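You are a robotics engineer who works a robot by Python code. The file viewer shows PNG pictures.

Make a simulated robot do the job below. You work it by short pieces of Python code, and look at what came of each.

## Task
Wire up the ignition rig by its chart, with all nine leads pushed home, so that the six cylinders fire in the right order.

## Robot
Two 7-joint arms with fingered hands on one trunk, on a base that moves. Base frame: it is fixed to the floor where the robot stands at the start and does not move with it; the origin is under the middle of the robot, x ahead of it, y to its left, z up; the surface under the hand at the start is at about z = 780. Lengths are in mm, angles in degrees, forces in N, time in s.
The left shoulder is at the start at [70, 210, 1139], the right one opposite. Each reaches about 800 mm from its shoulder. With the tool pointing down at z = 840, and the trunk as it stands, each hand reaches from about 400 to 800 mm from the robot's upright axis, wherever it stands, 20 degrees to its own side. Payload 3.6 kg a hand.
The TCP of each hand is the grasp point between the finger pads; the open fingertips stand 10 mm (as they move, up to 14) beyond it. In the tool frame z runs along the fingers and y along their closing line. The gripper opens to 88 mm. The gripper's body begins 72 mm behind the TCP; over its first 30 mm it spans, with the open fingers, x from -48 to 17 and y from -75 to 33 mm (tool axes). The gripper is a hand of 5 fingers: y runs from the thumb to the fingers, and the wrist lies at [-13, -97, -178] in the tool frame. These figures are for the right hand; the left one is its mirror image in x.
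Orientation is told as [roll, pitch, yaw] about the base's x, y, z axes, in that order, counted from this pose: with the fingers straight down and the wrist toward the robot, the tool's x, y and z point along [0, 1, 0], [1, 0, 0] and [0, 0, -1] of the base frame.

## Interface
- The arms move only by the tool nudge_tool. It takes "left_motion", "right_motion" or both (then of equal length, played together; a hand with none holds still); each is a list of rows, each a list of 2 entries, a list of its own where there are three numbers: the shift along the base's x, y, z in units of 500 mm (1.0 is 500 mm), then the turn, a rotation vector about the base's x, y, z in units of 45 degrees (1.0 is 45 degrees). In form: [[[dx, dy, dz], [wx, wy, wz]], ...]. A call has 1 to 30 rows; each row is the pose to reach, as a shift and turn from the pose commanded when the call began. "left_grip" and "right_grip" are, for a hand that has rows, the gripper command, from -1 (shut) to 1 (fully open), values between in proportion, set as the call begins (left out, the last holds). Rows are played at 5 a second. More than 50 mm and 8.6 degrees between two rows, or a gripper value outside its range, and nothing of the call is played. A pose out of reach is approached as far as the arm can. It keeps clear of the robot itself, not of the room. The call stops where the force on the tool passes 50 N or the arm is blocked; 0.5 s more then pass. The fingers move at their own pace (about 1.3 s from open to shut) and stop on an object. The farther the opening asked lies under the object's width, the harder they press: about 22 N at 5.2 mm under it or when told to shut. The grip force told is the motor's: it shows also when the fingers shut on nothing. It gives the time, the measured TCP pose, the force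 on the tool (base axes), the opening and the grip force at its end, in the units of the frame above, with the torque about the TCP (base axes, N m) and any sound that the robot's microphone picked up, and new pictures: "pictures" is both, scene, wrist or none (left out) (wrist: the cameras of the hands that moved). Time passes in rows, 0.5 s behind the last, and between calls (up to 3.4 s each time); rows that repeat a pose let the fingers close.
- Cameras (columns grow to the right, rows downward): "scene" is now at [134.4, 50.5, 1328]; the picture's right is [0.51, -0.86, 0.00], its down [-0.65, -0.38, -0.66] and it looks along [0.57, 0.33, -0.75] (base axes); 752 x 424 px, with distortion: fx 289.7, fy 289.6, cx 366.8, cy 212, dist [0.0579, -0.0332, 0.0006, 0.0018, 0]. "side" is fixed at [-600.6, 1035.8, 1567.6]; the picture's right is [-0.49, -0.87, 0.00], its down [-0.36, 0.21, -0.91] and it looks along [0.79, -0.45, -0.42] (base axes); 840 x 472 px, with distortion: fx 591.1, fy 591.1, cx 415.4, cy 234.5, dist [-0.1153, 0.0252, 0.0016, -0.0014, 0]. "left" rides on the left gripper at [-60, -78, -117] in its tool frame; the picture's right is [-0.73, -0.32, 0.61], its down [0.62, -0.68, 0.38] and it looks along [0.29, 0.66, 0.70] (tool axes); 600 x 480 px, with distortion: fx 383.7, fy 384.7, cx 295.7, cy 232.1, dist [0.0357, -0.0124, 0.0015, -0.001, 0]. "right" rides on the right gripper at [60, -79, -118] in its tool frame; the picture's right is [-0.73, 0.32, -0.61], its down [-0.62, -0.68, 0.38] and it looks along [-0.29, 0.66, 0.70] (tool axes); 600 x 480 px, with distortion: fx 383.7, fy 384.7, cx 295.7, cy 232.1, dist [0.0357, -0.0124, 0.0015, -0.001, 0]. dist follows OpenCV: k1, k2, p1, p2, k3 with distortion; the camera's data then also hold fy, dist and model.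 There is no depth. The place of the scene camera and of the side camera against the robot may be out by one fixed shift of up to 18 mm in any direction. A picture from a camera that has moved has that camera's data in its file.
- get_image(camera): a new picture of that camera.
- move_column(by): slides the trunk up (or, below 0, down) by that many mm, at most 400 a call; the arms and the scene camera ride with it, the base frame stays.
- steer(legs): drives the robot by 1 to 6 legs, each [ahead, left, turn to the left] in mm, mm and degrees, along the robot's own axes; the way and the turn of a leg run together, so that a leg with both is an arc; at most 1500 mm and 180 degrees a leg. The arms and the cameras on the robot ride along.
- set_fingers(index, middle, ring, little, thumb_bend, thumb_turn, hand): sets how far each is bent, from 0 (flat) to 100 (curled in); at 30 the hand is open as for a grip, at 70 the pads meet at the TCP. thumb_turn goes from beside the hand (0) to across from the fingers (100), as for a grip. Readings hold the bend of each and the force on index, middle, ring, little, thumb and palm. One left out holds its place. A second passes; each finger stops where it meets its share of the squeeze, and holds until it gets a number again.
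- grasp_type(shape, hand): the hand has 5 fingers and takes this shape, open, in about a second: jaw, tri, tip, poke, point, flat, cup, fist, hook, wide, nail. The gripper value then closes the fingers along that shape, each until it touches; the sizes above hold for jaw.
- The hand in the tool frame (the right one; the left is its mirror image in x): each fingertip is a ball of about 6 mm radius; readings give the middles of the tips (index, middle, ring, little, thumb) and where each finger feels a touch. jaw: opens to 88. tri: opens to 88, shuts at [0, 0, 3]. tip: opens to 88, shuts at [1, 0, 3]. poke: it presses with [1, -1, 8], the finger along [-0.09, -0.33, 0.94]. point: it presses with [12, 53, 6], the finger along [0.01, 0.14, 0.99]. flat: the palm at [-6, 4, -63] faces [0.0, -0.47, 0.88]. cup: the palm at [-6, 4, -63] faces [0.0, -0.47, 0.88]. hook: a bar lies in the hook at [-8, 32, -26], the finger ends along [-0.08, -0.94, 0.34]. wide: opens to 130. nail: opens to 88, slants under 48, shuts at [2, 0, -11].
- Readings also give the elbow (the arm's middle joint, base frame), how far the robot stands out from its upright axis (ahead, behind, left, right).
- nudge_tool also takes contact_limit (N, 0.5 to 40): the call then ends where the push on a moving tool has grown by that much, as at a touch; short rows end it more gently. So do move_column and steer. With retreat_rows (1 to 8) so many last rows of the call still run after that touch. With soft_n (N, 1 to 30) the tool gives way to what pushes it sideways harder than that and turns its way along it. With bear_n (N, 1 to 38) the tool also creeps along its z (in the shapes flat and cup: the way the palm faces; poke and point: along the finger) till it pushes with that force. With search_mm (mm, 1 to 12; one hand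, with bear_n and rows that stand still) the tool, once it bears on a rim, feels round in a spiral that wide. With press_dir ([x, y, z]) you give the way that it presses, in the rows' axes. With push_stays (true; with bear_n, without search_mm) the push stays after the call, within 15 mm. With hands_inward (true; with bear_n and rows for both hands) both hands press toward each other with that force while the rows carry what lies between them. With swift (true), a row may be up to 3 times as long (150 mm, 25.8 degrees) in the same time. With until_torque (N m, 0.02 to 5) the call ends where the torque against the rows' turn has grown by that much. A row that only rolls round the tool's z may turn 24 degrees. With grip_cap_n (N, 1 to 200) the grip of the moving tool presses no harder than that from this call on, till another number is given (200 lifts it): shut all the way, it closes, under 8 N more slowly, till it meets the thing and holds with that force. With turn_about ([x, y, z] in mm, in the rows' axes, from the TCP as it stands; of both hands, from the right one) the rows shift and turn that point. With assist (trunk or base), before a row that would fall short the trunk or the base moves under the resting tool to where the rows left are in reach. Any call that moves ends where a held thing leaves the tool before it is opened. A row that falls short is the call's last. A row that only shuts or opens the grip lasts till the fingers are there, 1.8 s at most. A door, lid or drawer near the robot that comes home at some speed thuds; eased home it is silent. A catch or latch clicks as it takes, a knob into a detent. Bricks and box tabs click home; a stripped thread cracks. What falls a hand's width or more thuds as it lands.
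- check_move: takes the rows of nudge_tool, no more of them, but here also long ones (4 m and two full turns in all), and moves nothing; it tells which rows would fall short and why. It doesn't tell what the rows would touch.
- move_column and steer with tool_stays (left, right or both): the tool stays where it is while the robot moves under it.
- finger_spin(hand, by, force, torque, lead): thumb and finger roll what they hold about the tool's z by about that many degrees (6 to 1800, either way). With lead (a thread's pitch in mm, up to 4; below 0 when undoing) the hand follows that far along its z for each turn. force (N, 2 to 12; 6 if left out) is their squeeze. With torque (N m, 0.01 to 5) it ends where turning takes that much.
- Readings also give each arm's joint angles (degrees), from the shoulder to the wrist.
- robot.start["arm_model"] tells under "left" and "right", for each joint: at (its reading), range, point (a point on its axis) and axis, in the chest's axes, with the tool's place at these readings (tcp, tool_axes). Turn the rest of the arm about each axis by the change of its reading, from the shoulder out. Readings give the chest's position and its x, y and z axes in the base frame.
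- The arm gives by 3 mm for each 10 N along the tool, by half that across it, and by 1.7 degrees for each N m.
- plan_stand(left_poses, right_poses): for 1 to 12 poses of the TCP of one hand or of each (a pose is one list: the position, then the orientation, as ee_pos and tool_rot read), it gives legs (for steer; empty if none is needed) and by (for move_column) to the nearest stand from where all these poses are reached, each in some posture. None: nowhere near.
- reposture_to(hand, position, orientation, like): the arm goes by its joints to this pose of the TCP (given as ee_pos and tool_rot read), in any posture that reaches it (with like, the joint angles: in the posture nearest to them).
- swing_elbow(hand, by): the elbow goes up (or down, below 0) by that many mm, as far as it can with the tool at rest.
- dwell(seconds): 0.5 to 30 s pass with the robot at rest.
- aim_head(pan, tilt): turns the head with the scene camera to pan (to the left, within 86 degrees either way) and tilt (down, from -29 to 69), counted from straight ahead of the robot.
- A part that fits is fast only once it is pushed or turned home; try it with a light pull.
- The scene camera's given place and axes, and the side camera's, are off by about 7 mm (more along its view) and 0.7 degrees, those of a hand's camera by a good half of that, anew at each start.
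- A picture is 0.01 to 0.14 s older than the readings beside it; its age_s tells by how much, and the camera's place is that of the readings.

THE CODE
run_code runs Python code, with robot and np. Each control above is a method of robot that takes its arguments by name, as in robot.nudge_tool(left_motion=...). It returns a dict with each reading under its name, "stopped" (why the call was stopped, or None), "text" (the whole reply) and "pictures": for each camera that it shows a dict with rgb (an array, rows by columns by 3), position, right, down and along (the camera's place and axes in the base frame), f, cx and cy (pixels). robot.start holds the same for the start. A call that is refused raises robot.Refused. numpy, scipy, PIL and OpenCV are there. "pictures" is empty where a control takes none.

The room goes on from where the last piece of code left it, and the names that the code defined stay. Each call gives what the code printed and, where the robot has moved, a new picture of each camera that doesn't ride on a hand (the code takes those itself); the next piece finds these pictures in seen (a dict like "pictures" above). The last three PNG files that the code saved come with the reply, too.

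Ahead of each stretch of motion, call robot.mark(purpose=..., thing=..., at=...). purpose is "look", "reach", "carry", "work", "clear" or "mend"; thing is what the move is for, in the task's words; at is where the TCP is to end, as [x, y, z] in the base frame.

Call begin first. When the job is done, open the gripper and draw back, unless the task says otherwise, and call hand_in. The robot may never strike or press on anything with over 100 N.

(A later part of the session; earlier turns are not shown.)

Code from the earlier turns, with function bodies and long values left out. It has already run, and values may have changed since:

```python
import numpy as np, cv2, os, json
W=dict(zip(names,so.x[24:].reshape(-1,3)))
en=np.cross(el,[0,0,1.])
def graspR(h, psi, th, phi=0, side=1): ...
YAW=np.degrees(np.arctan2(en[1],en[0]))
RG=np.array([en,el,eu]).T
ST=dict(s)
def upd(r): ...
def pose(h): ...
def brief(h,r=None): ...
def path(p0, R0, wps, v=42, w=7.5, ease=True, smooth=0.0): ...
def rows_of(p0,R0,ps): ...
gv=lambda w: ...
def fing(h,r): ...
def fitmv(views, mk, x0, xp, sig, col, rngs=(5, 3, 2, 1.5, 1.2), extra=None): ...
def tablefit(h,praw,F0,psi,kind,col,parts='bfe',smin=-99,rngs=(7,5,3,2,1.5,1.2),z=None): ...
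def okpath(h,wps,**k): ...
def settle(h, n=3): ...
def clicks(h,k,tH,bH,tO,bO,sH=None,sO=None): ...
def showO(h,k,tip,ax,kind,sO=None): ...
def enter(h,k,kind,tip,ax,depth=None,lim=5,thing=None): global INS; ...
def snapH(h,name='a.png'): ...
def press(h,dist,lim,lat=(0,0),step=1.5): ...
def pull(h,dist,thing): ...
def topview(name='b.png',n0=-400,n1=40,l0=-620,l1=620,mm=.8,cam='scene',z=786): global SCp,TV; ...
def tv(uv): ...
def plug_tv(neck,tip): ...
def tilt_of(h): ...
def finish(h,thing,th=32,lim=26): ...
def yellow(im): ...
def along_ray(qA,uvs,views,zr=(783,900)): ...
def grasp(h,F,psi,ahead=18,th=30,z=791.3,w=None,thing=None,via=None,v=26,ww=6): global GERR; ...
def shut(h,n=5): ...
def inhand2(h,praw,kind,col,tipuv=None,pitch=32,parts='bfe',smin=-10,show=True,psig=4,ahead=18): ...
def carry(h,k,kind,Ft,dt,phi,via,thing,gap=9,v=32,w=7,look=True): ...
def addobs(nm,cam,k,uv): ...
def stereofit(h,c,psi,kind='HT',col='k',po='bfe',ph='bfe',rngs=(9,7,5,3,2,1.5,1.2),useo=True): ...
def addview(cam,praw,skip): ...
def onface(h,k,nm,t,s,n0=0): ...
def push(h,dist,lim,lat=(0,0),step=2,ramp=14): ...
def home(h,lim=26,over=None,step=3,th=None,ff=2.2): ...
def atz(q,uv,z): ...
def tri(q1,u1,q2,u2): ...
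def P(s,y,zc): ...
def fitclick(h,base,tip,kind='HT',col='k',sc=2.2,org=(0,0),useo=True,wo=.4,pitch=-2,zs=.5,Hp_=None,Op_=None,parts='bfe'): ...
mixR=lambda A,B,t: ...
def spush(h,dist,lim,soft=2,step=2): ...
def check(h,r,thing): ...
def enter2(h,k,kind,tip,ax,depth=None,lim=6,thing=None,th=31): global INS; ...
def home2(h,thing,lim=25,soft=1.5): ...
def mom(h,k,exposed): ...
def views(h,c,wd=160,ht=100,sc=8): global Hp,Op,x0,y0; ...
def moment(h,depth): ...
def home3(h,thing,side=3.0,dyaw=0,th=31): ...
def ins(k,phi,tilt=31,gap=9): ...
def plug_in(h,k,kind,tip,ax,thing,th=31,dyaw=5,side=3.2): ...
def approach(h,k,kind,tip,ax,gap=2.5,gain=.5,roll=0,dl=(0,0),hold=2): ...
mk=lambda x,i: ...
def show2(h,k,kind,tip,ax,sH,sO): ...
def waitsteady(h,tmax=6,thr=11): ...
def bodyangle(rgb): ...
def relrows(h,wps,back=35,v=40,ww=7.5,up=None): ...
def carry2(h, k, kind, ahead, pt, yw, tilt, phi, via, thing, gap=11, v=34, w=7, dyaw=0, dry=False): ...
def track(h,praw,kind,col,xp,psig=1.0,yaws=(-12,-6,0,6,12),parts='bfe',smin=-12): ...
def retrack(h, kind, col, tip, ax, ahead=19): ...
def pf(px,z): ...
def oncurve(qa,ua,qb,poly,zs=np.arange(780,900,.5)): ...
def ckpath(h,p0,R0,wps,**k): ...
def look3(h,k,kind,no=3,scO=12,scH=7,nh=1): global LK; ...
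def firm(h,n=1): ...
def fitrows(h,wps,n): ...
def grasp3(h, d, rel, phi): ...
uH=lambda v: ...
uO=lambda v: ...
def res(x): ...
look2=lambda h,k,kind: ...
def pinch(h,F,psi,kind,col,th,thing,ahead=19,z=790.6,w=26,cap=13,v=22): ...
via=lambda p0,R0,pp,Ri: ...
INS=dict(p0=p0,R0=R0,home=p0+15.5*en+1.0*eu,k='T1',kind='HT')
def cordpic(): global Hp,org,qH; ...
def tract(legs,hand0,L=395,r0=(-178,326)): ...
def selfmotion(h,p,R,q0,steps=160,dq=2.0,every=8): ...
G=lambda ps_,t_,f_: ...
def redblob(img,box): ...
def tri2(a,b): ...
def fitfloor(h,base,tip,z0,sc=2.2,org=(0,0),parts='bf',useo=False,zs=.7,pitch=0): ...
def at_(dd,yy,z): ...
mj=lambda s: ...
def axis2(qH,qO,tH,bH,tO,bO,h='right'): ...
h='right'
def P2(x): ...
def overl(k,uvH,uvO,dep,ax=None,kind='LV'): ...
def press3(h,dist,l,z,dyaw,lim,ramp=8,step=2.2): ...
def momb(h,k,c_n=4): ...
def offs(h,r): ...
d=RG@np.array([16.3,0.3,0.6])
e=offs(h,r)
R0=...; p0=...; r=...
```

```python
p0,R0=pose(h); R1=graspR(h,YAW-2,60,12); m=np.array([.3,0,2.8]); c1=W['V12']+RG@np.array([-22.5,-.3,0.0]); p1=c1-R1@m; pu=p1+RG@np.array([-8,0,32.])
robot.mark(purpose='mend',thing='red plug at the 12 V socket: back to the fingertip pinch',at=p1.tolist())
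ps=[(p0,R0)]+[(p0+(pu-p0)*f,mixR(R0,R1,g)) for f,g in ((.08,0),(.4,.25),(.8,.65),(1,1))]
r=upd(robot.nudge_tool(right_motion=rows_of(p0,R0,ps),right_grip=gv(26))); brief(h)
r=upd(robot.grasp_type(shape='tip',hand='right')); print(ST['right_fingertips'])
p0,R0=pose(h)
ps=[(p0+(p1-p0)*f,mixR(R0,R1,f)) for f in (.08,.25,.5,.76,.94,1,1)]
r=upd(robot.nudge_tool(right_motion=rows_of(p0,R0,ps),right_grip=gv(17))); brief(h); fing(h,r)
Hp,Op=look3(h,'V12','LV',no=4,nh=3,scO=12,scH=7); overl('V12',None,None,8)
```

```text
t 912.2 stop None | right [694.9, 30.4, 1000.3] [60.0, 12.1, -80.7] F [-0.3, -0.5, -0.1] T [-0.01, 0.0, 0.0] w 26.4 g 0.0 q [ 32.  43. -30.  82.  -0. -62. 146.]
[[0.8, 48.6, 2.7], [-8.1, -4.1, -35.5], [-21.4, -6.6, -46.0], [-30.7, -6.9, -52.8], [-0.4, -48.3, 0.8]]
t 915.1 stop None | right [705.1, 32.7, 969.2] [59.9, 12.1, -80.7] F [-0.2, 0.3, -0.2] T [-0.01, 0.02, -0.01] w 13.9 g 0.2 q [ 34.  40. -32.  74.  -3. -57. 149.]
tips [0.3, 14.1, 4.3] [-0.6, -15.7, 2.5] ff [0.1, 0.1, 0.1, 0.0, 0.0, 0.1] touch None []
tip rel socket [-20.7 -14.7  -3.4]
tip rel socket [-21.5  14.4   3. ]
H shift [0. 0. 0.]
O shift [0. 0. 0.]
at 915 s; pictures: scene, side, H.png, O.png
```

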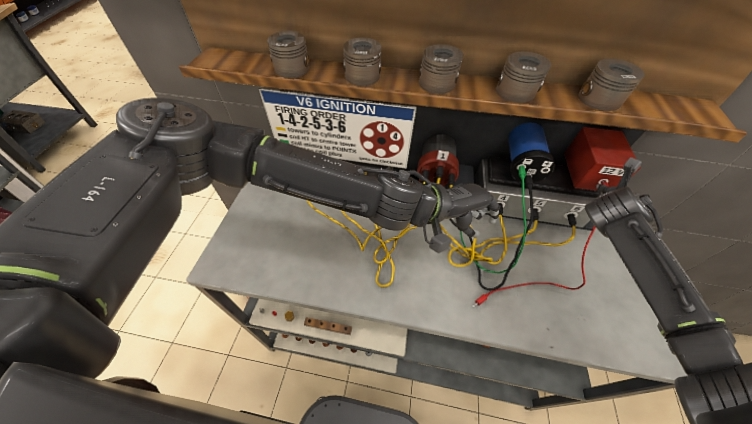

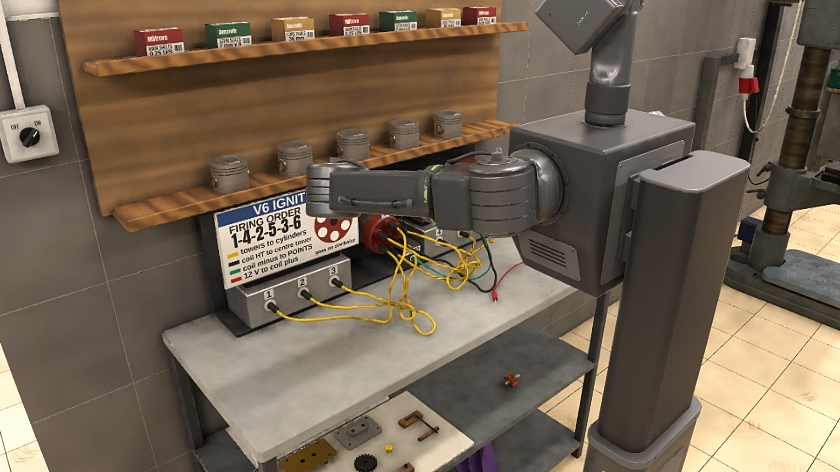

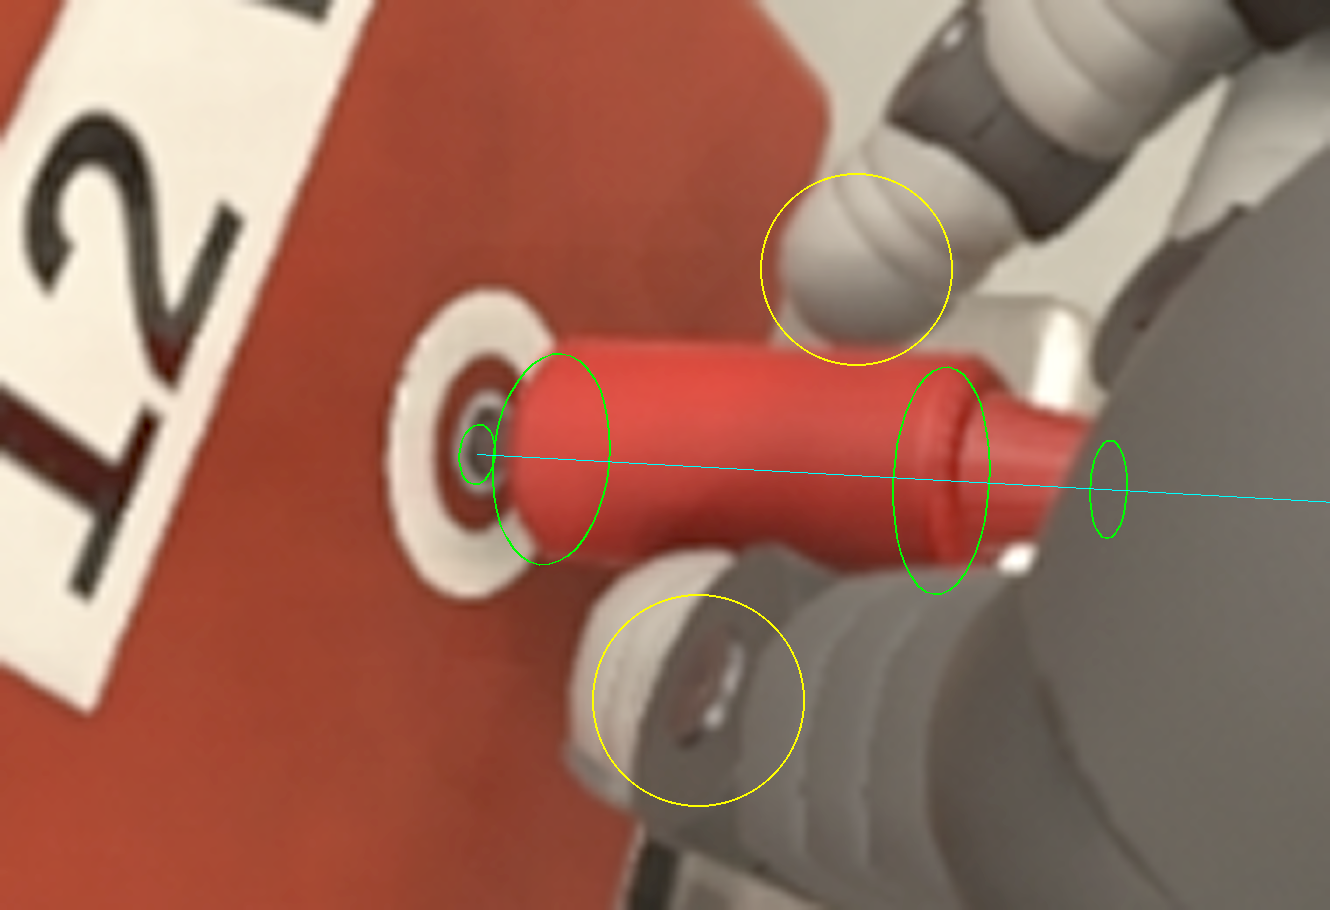

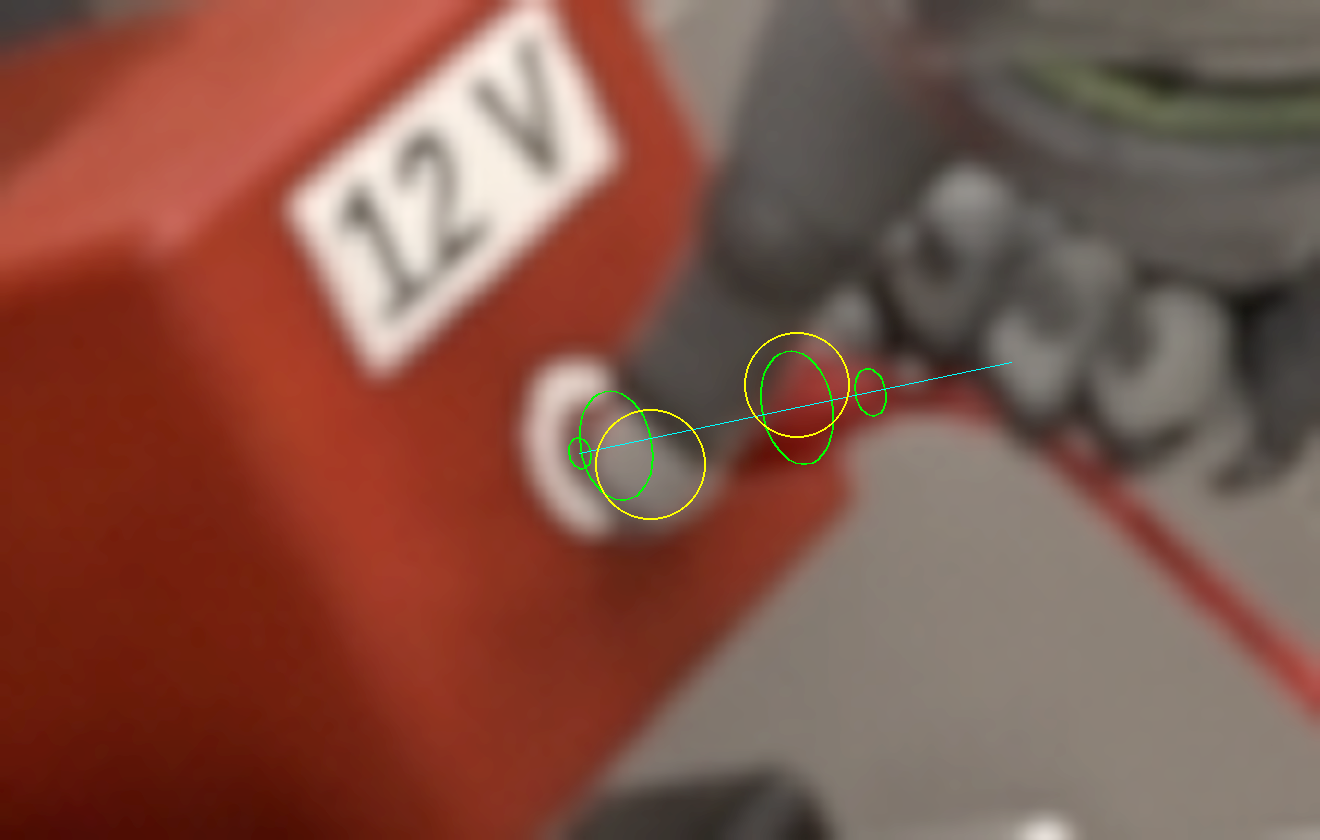

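```python
p0,R0=pose(h); d=RG@np.array([-1.5,0,-0.8])
robot.mark(purpose='reach',thing='red plug at the 12 V socket',at=(p0+d).tolist())
r=upd(robot.nudge_tool(right_motion=rows_of(p0,R0,[(p0+d,R0)]*3),right_grip=-1,grip_cap_n=12)); brief(h); fing(h,r); offs(h,r); momb(h,'V12'); print(RG.T@ST['right_mean force'])
Hp,Op=look3(h,'V12','LV',no=4,nh=3,scO=12,scH=7); overl('V12',None,None,7)
```

```text
t 916.3 stop None | right [705.3, 31.7, 970.0] [60.1, 12.2, -80.7] F [3.9, 1.4, 3.2] T [-0.01, 0.02, -0.03] w 2.6 g 11.2 q [ 33.  41. -32.  75.  -3. -57. 149.]
tips [3.3, 7.3, 3.8] [-1.7, -9.6, 2.3] ff [14.3, 0.1, 0.1, 0.0, 13.8, 0.0] touch [[2.6, 6.3, 3.9], None, None, None, [-2.0, -7.6, 3.1]] []
touch residual (rig) [ 0.1 -0.4 -0.7] tips apart 17.7 mid [-20.9  -1.    1.6]
F [4.1 0.6 3.2] M bore [-0.014, 0.12, -0.037] lever 28 dF [ 0.  -1.3 -4.3] TCP rel [-24.   -2.2   2.2]
[0.7 0.5 0.9]
tip rel socket [-19.4  -9.8   1.6]
tip rel socket [-22.5   7.7   1.7]
H shift [0. 0. 0.]
O shift [0. 0. 0.]
at 917 s; pictures: scene, side, H.png, O.png
```

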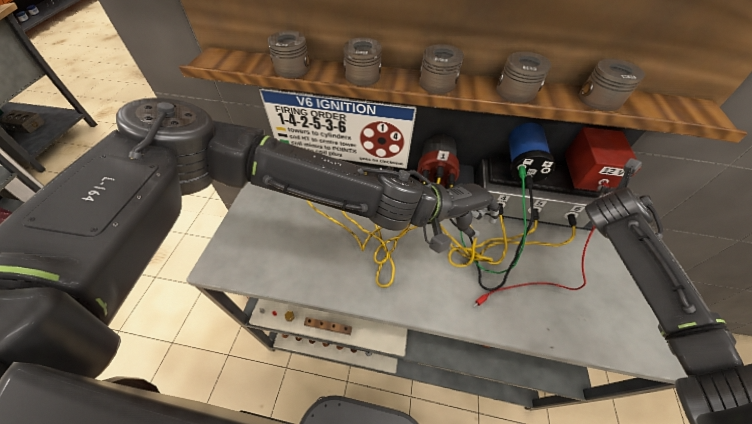

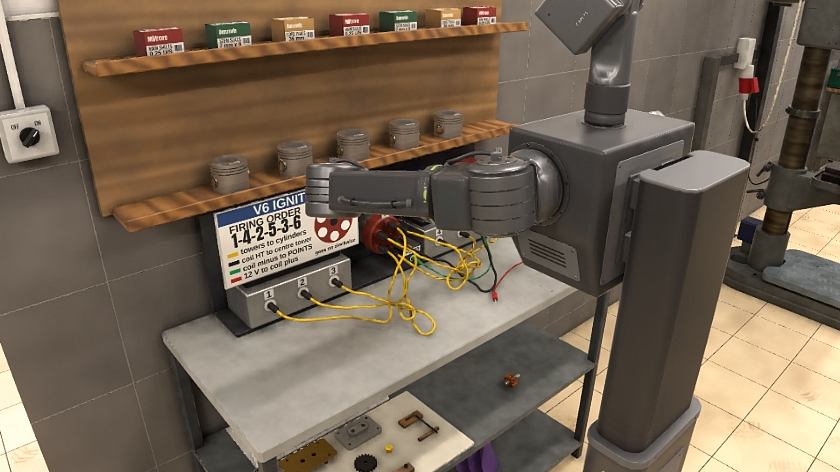

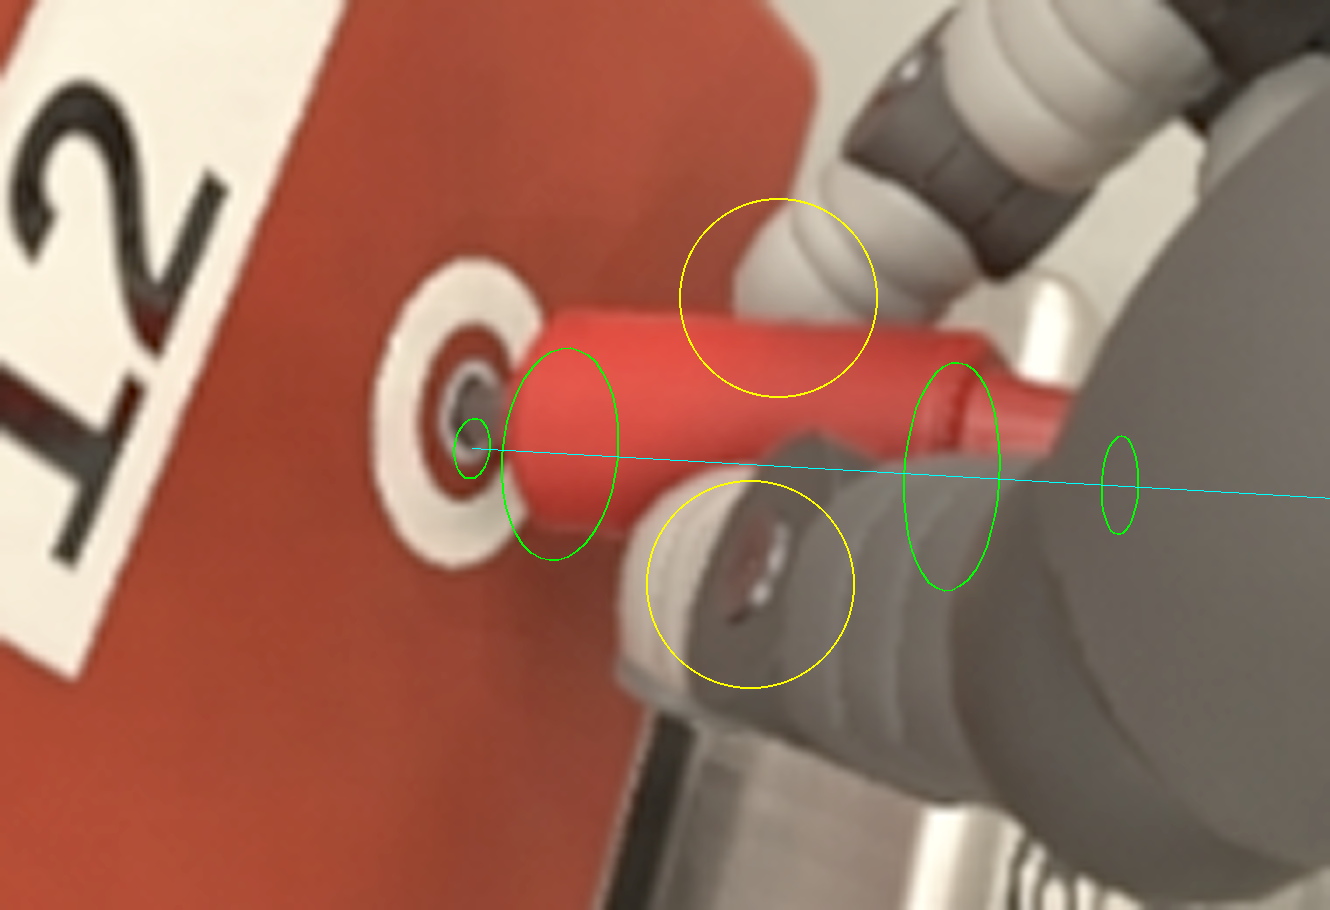

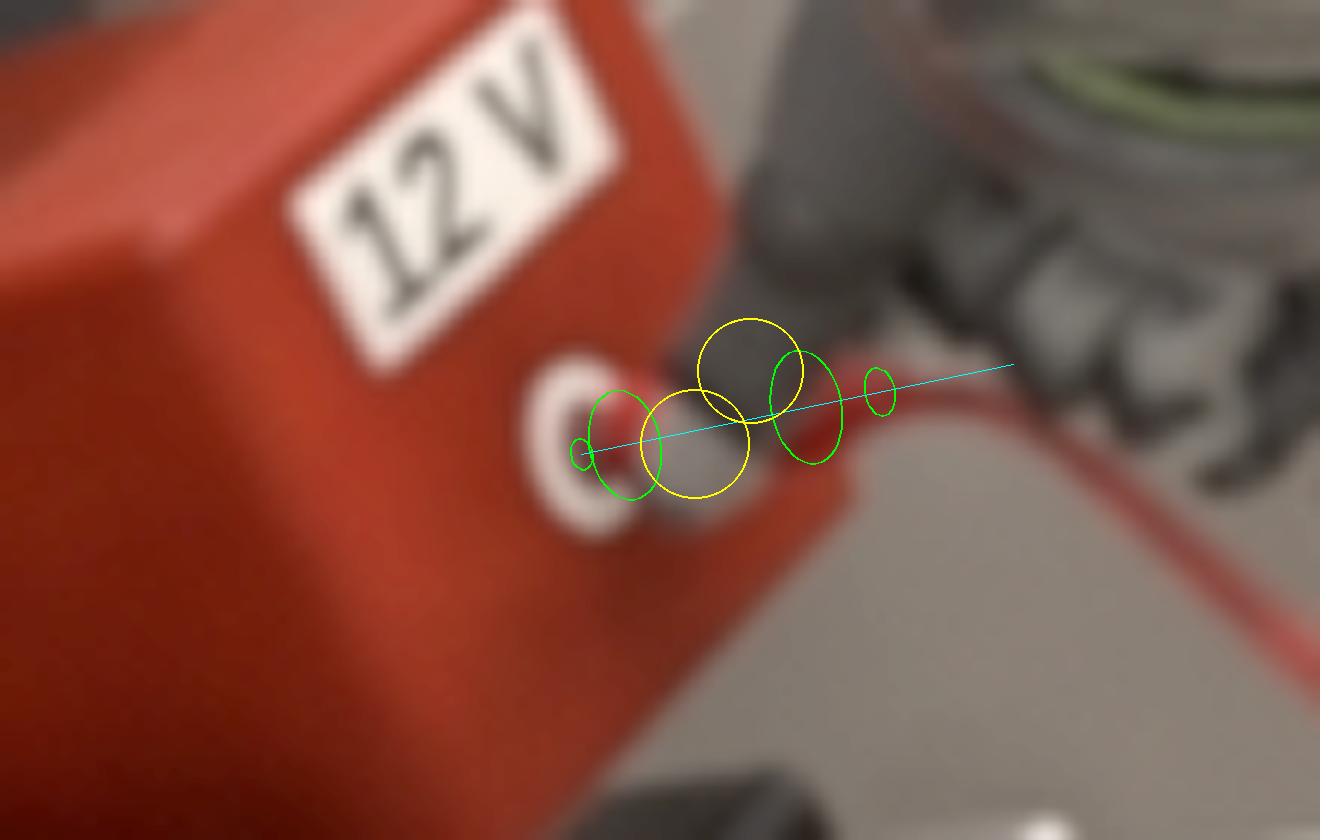

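```python
p0,R0=pose(h); INS['home']=p0+6.5*en
robot.mark(purpose='work',thing='red lead home in the 12 V socket',at=INS['home'].tolist())
ps=[(p0+RG@np.array([t,0.11*t,0.5-0.03*t]),R0) for t in (0,.8,2,4,6.5,9,11.5,14,16)]
r=upd(robot.nudge_tool(right_motion=rows_of(p0,R0,ps),right_grip=-1,grip_cap_n=200,contact_limit=29)); brief(h); fing(h,r); print('HEARD',r.get('heard')); offs(h,r); momb(h,'V12')
r=check(h,r,'red lead at the 12 V socket')
Hp,Op=look3(h,'V12','LV',no=4,nh=3,scO=12,scH=7); overl('V12',None,None,8)
```

```text
t 919.5 stop None | right [710.8, 34.0, 969.2] [59.7, 12.0, -80.8] F [-17.7, -4.8, 4.6] T [-0.01, 0.02, -0.06] w 2.3 g 22.0 q [ 36.  39. -33.  71.  -4. -56. 147.]
tips [1.5, 9.1, 3.1] [-6.8, -8.6, 1.6] ff [24.8, 0.1, 0.0, 0.0, 23.8, 0.1] touch [[-0.1, 5.8, 3.8], None, None, None, [-5.7, -5.2, 1.6]] []
HEARD None
touch residual (rig) [ 0.2  0.  -0.4] tips apart 19.6 mid [-17.5  -0.6  -2.1]
F [-18.3  -1.2   4.6] M bore [-0.009, 0.098, -0.054] lever 22 dF [ 0.  -2.4 -4.4] TCP rel [-18.2  -1.1   1.4]
tip rel socket [-15.1 -10.1  -0.8]
tip rel socket [-19.8   8.8  -3.4]
H shift [0. 0. 0.]
O shift [0. 0. 0.]
at 919 s; pictures: scene, side, a.png, H.png, O.png
```

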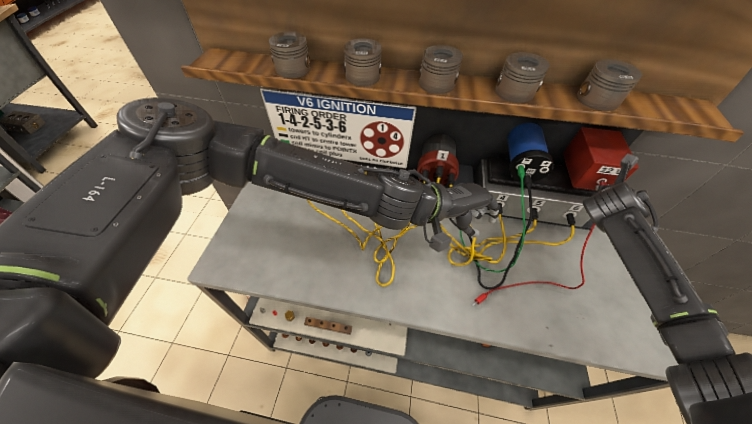

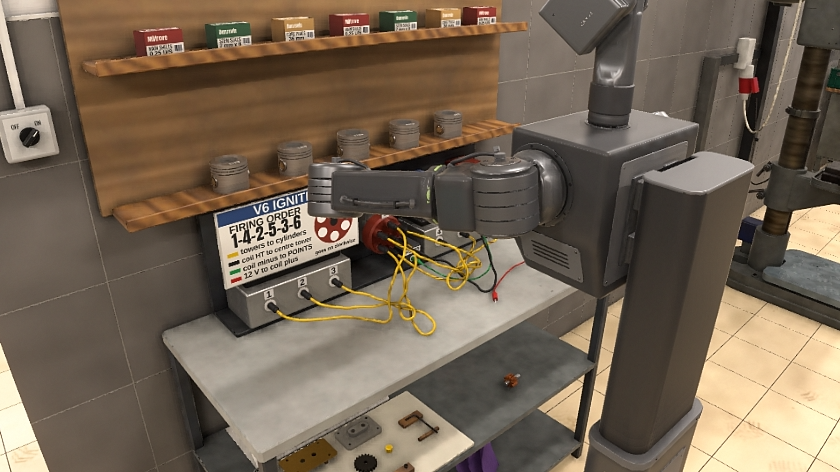

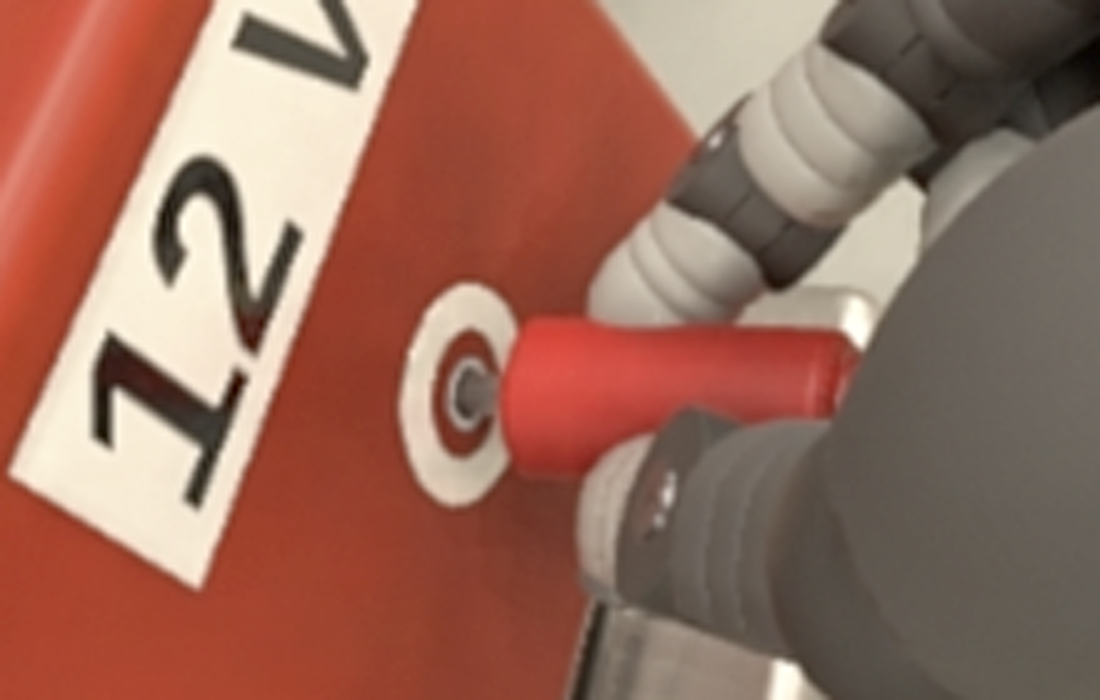

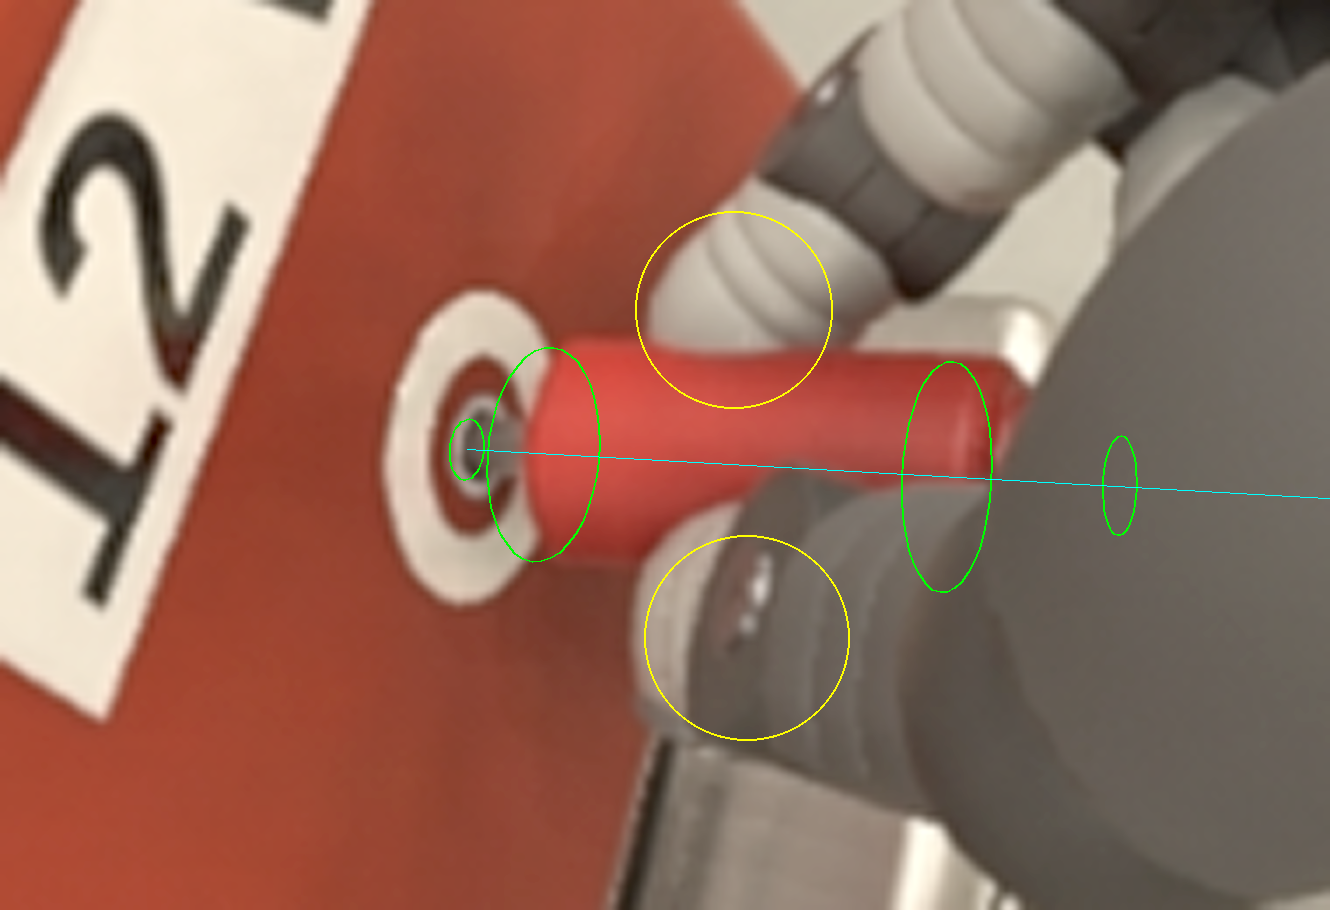

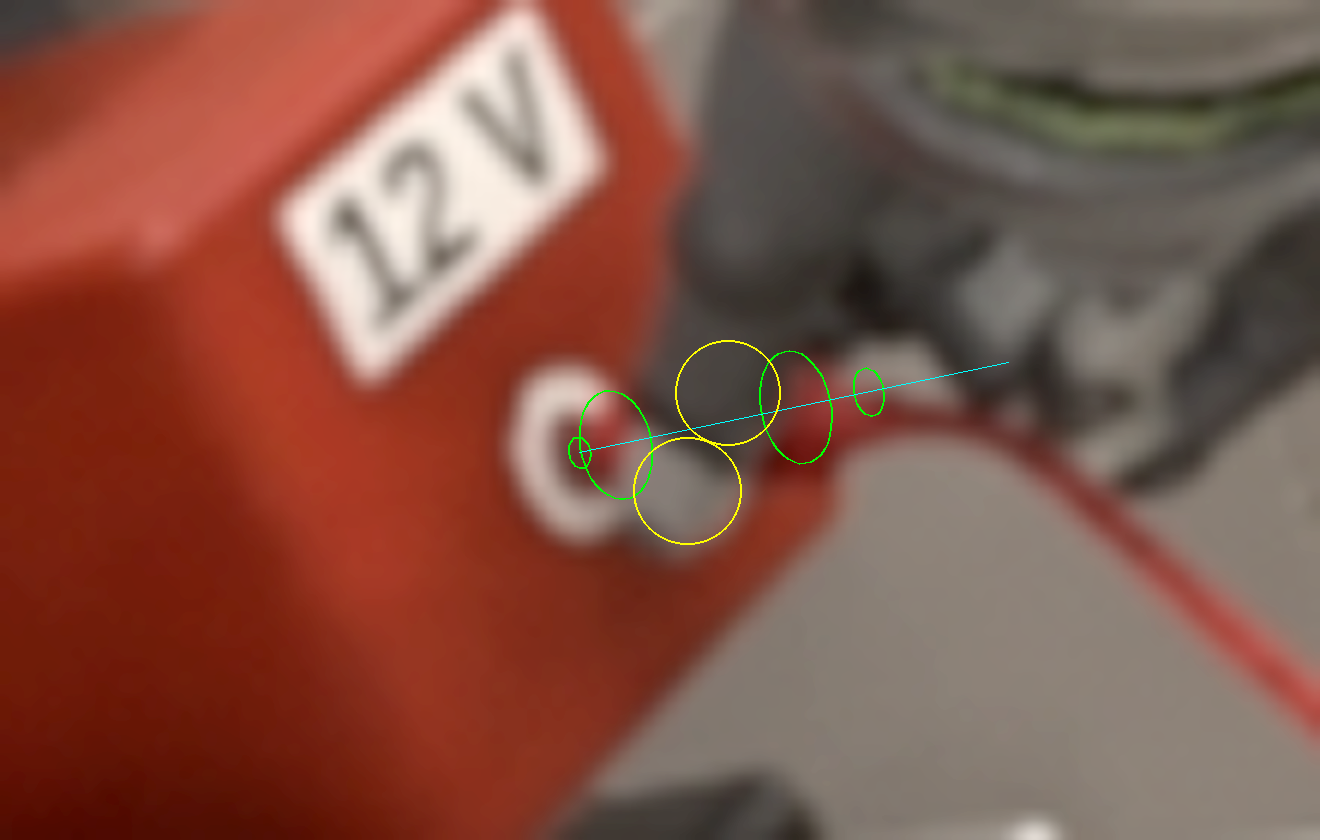

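```python
p0,R0=pose(h)
wp=[(-.5,.5,1.3),(-.5,1.0,2.6),(0.3,1.3,3.6),(1.6,1.5,4.2),(3,1.7,4.6),(3,1.7,4.6)]
r=upd(robot.nudge_tool(right_motion=rows_of(p0,R0,[(p0+RG@np.array(w_,float),R0) for w_ in wp]))); brief(h); fing(h,r); print('HEARD',r.get('heard')); offs(h,r); momb(h,'V12')
r=check(h,r,'red lead at the 12 V socket')
Hp,Op=look3(h,'V12','LV',no=4,nh=3,scO=12,scH=7); overl('V12',None,None,8)
```

```text
t 920.9 stop None | right [715.8, 36.3, 971.7] [59.6, 12.0, -81.0] F [-15.3, -6.9, 1.7] T [-0.02, 0.08, -0.12] w 2.2 g 22.7 q [ 36.  38. -33.  70.  -4. -56. 147.]
tips [1.5, 9.1, 3.1] [-9.9, -6.9, 1.3] ff [25.8, 0.0, 0.0, 0.0, 21.9, 0.0] touch [[0.5, 5.8, 3.5], None, None, None, [-7.5, -4.1, 1.3]] []
HEARD None
touch residual (rig) [0.5 0.1 0.5] tips apart 19.7 mid [-13.    0.1  -1. ]
F [-16.4  -3.7   1.7] M bore [0.011, 0.047, -0.055] lever 17 dF [ 0.  -3.3 -2.8] TCP rel [-12.8   0.2   3.9]
tip rel socket [-9.8 -8.8  1.7]
tip rel socket [-16.3   9.   -3.7]
H shift [0. 0. 0.]
O shift [0. 0. 0.]
at 921 s; pictures: scene, side, a.png, H.png, O.png
```

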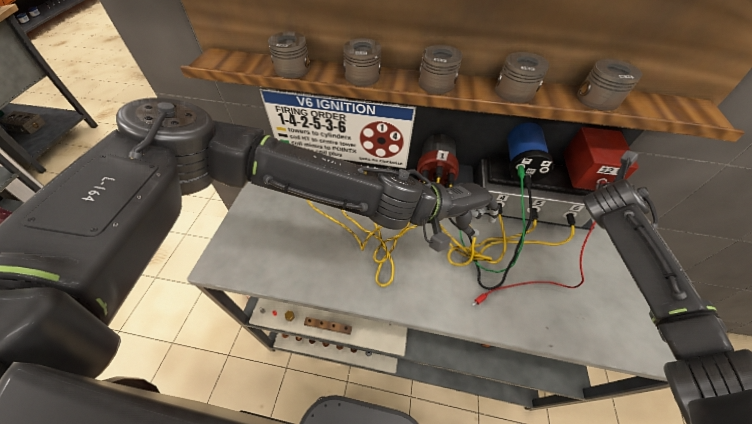

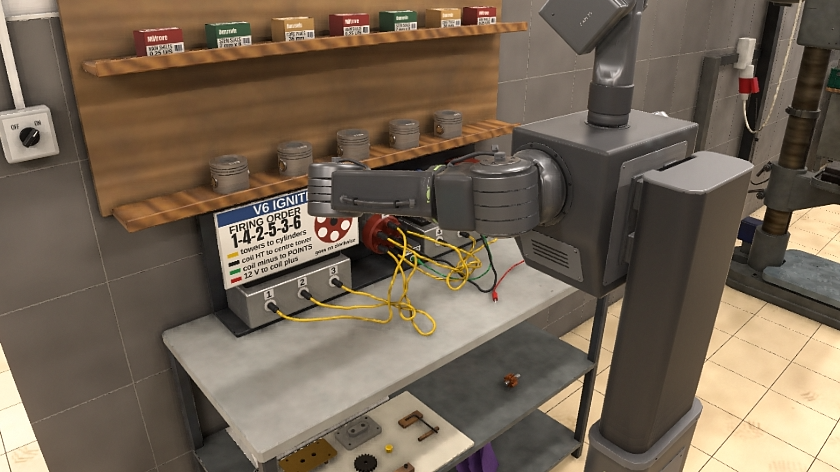

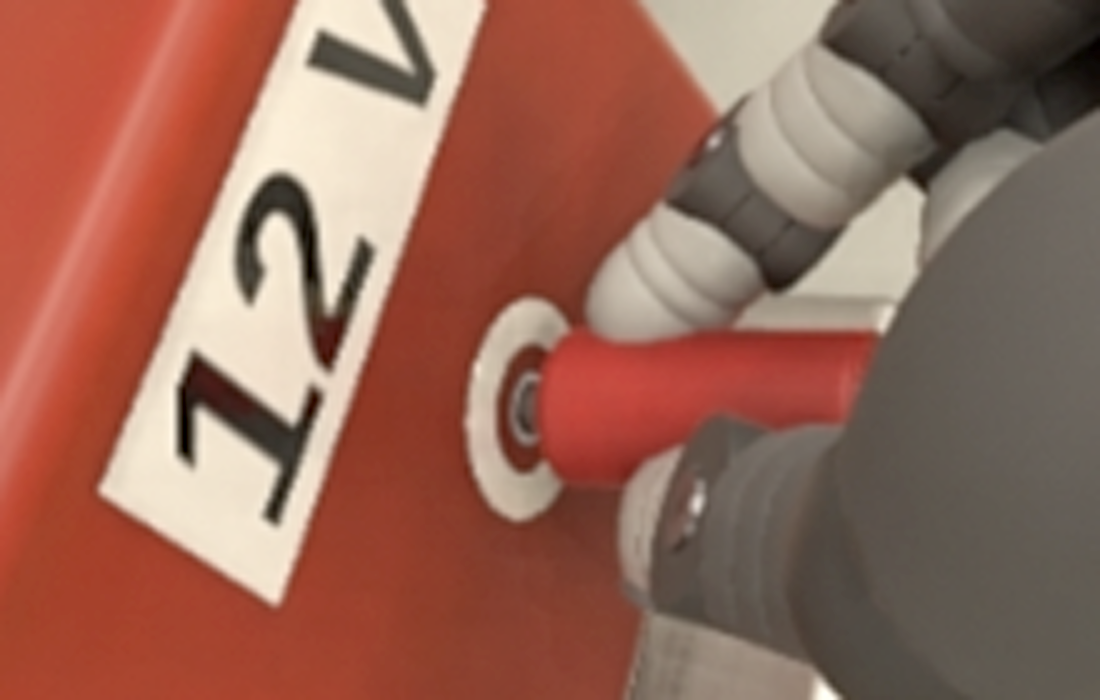

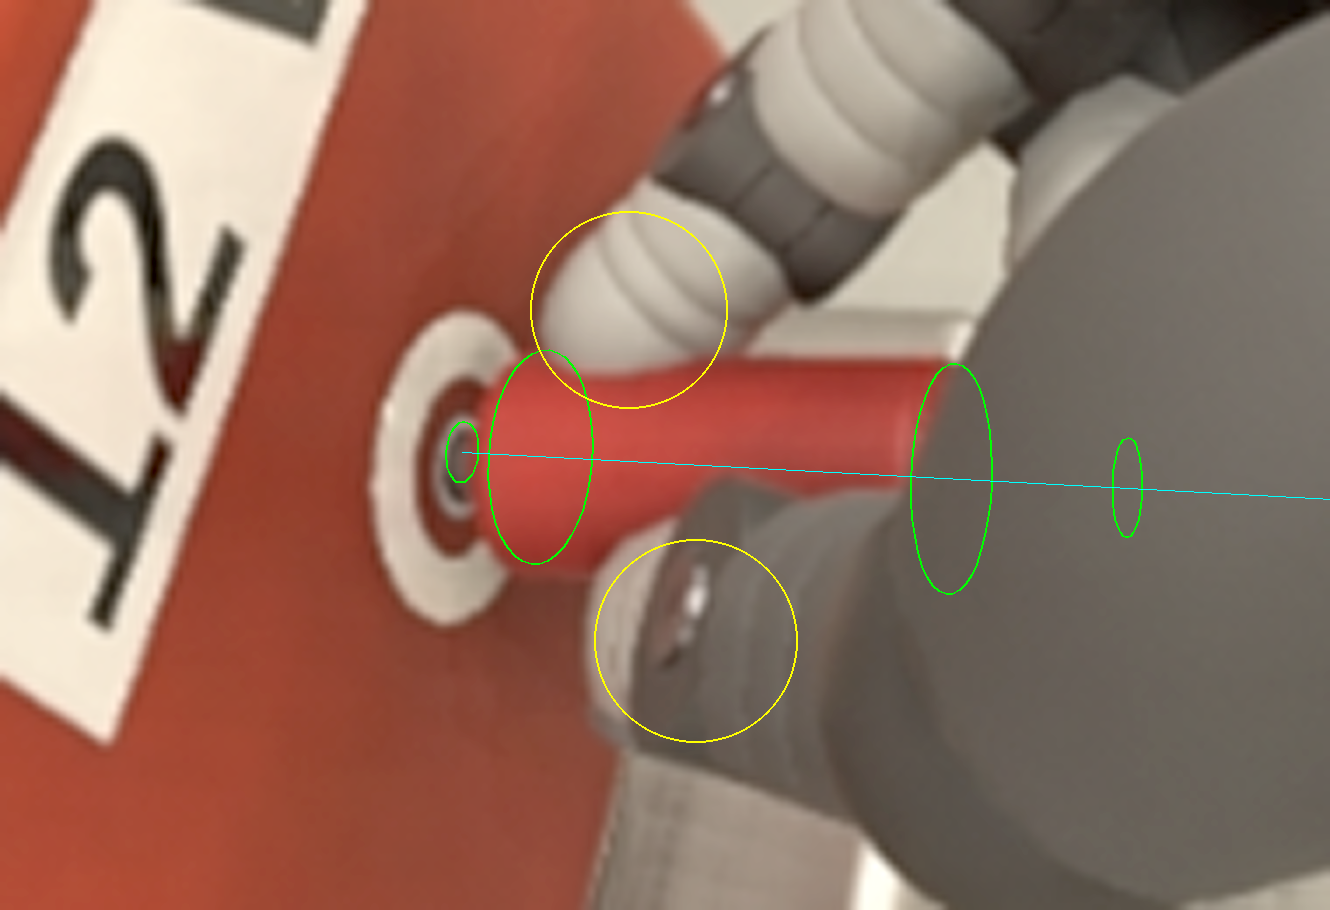

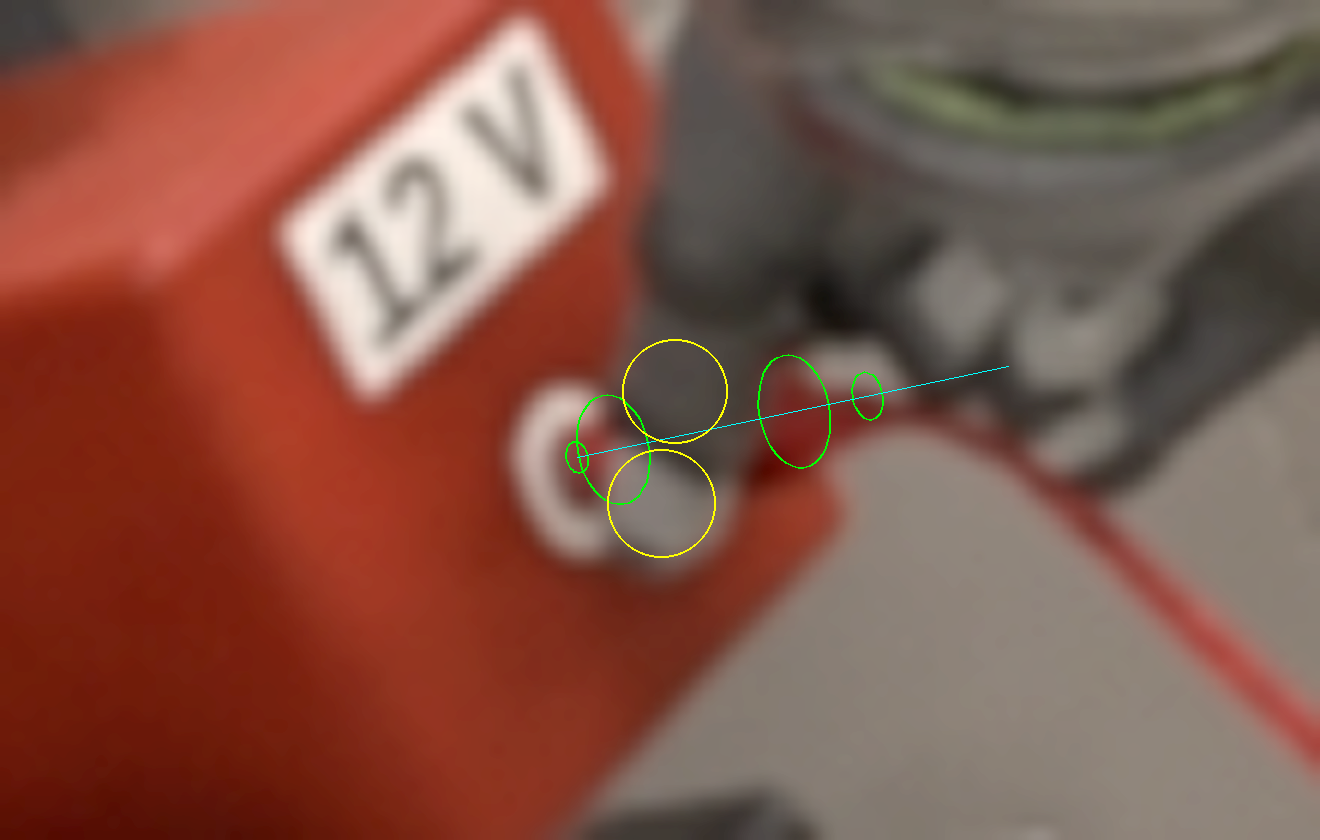

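```python
p0,R0=pose(h); m=np.array([.3,0,2.8])
for th,ph in ((84,12),(84,0),(84,-10),(80,12)):
    R1=graspR(h,YAW,th,ph); p1=W['V12']+RG@np.array([-25.5,-.4,-0.4])-R1@m
    rows=rows_of(p0,R0,path(p0,R0,[(p1,R1),(p1+22*en,R1)],v=8,w=6)); print(th,ph,robot.check_move(right_motion=rows)['text'].split('\n')[0][:200])
```

```text
84 12 every row is in reach
84 0 every row is in reach
84 -10 every row is in reach
80 12 every row is in reach
at 921 s; pictures: scene, side
```

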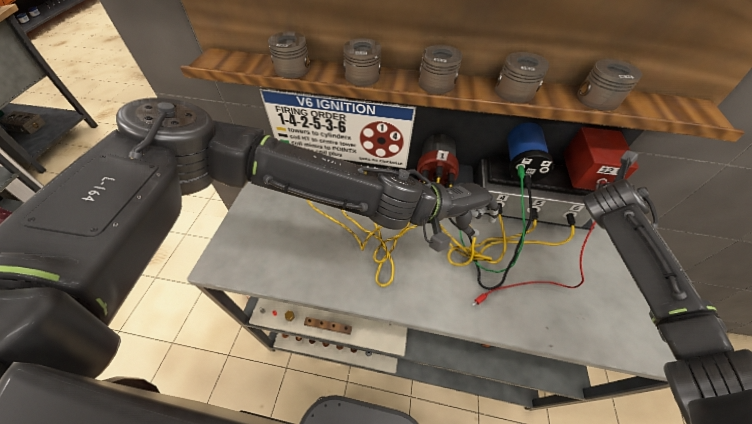

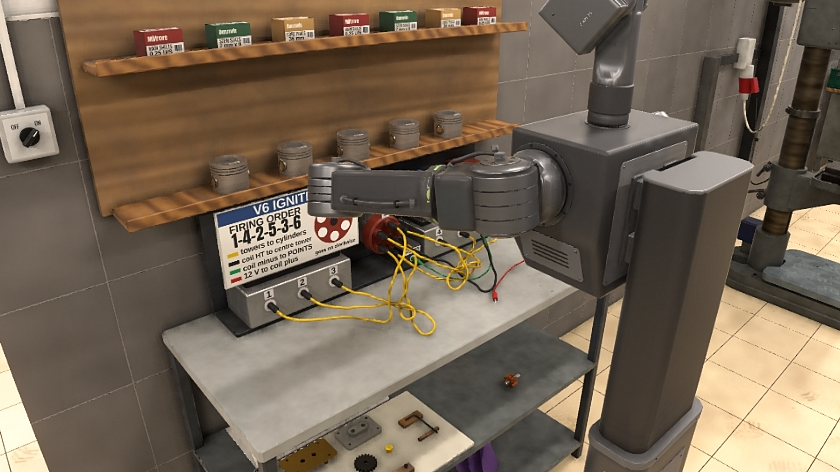

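```python
p0,R0=pose(h); R1=graspR(h,YAW,84,8); c1=W['V12']+RG@np.array([-26,-.4,-0.6]); p1=c1-R1@m
robot.mark(purpose='mend',thing='red plug at the 12 V socket: grip it from straight behind',at=p1.tolist())
d=RG@np.array([-7.5,-1.8,-2.5])
r=upd(robot.nudge_tool(right_motion=rows_of(p0,R0,[(p0+d*.6,R0),(p0+d,R0)]))); brief(h); print(RG.T@(pose(h)[0]-W['V12']))
p0,R0=pose(h); pc=p0+RG@np.array([.25,.25,.2])*(-RG.T@np.array(ST['right_wrist_force'])); c0=p0+R0@m
ps=[(p0,R0)]
for f in (.08,.28,.52,.76,.94,1,1):
    R=mixR(R0,R1,f); ps.append((c0+(c1-c0)*min(1,f*1.6)-R@m,R))
r=upd(robot.nudge_tool(right_motion=rows_of(pc,R0,ps),right_grip=gv(18))); brief(h); fing(h,r)
Hp,Op=look3(h,'V12','LV',no=4,nh=3,scO=12,scH=7); overl('V12',None,None,8)
```

```text
t 921.7 stop None | right [714.4, 35.2, 971.9] [60.0, 11.9, -80.8] F [-0.5, -5.3, 6.3] T [-0.06, 0.01, -0.14] w 2.1 g 21.8 q [ 35.  39. -32.  72.  -4. -56. 147.]
[-14.4  -0.6   4.1]
t 923.6 stop None | right [697.8, 33.1, 966.3] [83.8, 7.9, -78.1] F [0.1, 0.2, 1.1] T [-0.02, 0.04, 0.02] w 20.3 g 0.1 q [ 21.  24. -10.  70. -50. -36. 172.]
tips [0.4, 15.2, 3.2] [-0.5, -16.1, 2.2] ff [0.1, 0.1, 0.0, 0.1, 0.0, 0.0] touch None []
tip rel socket [-27.8 -14.4  -3.5]
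tip rel socket [-29.1  16.7  -0. ]
H shift [0. 0. 0.]
O shift [0. 0. 0.]
at 924 s; pictures: scene, side, H.png, O.png
```

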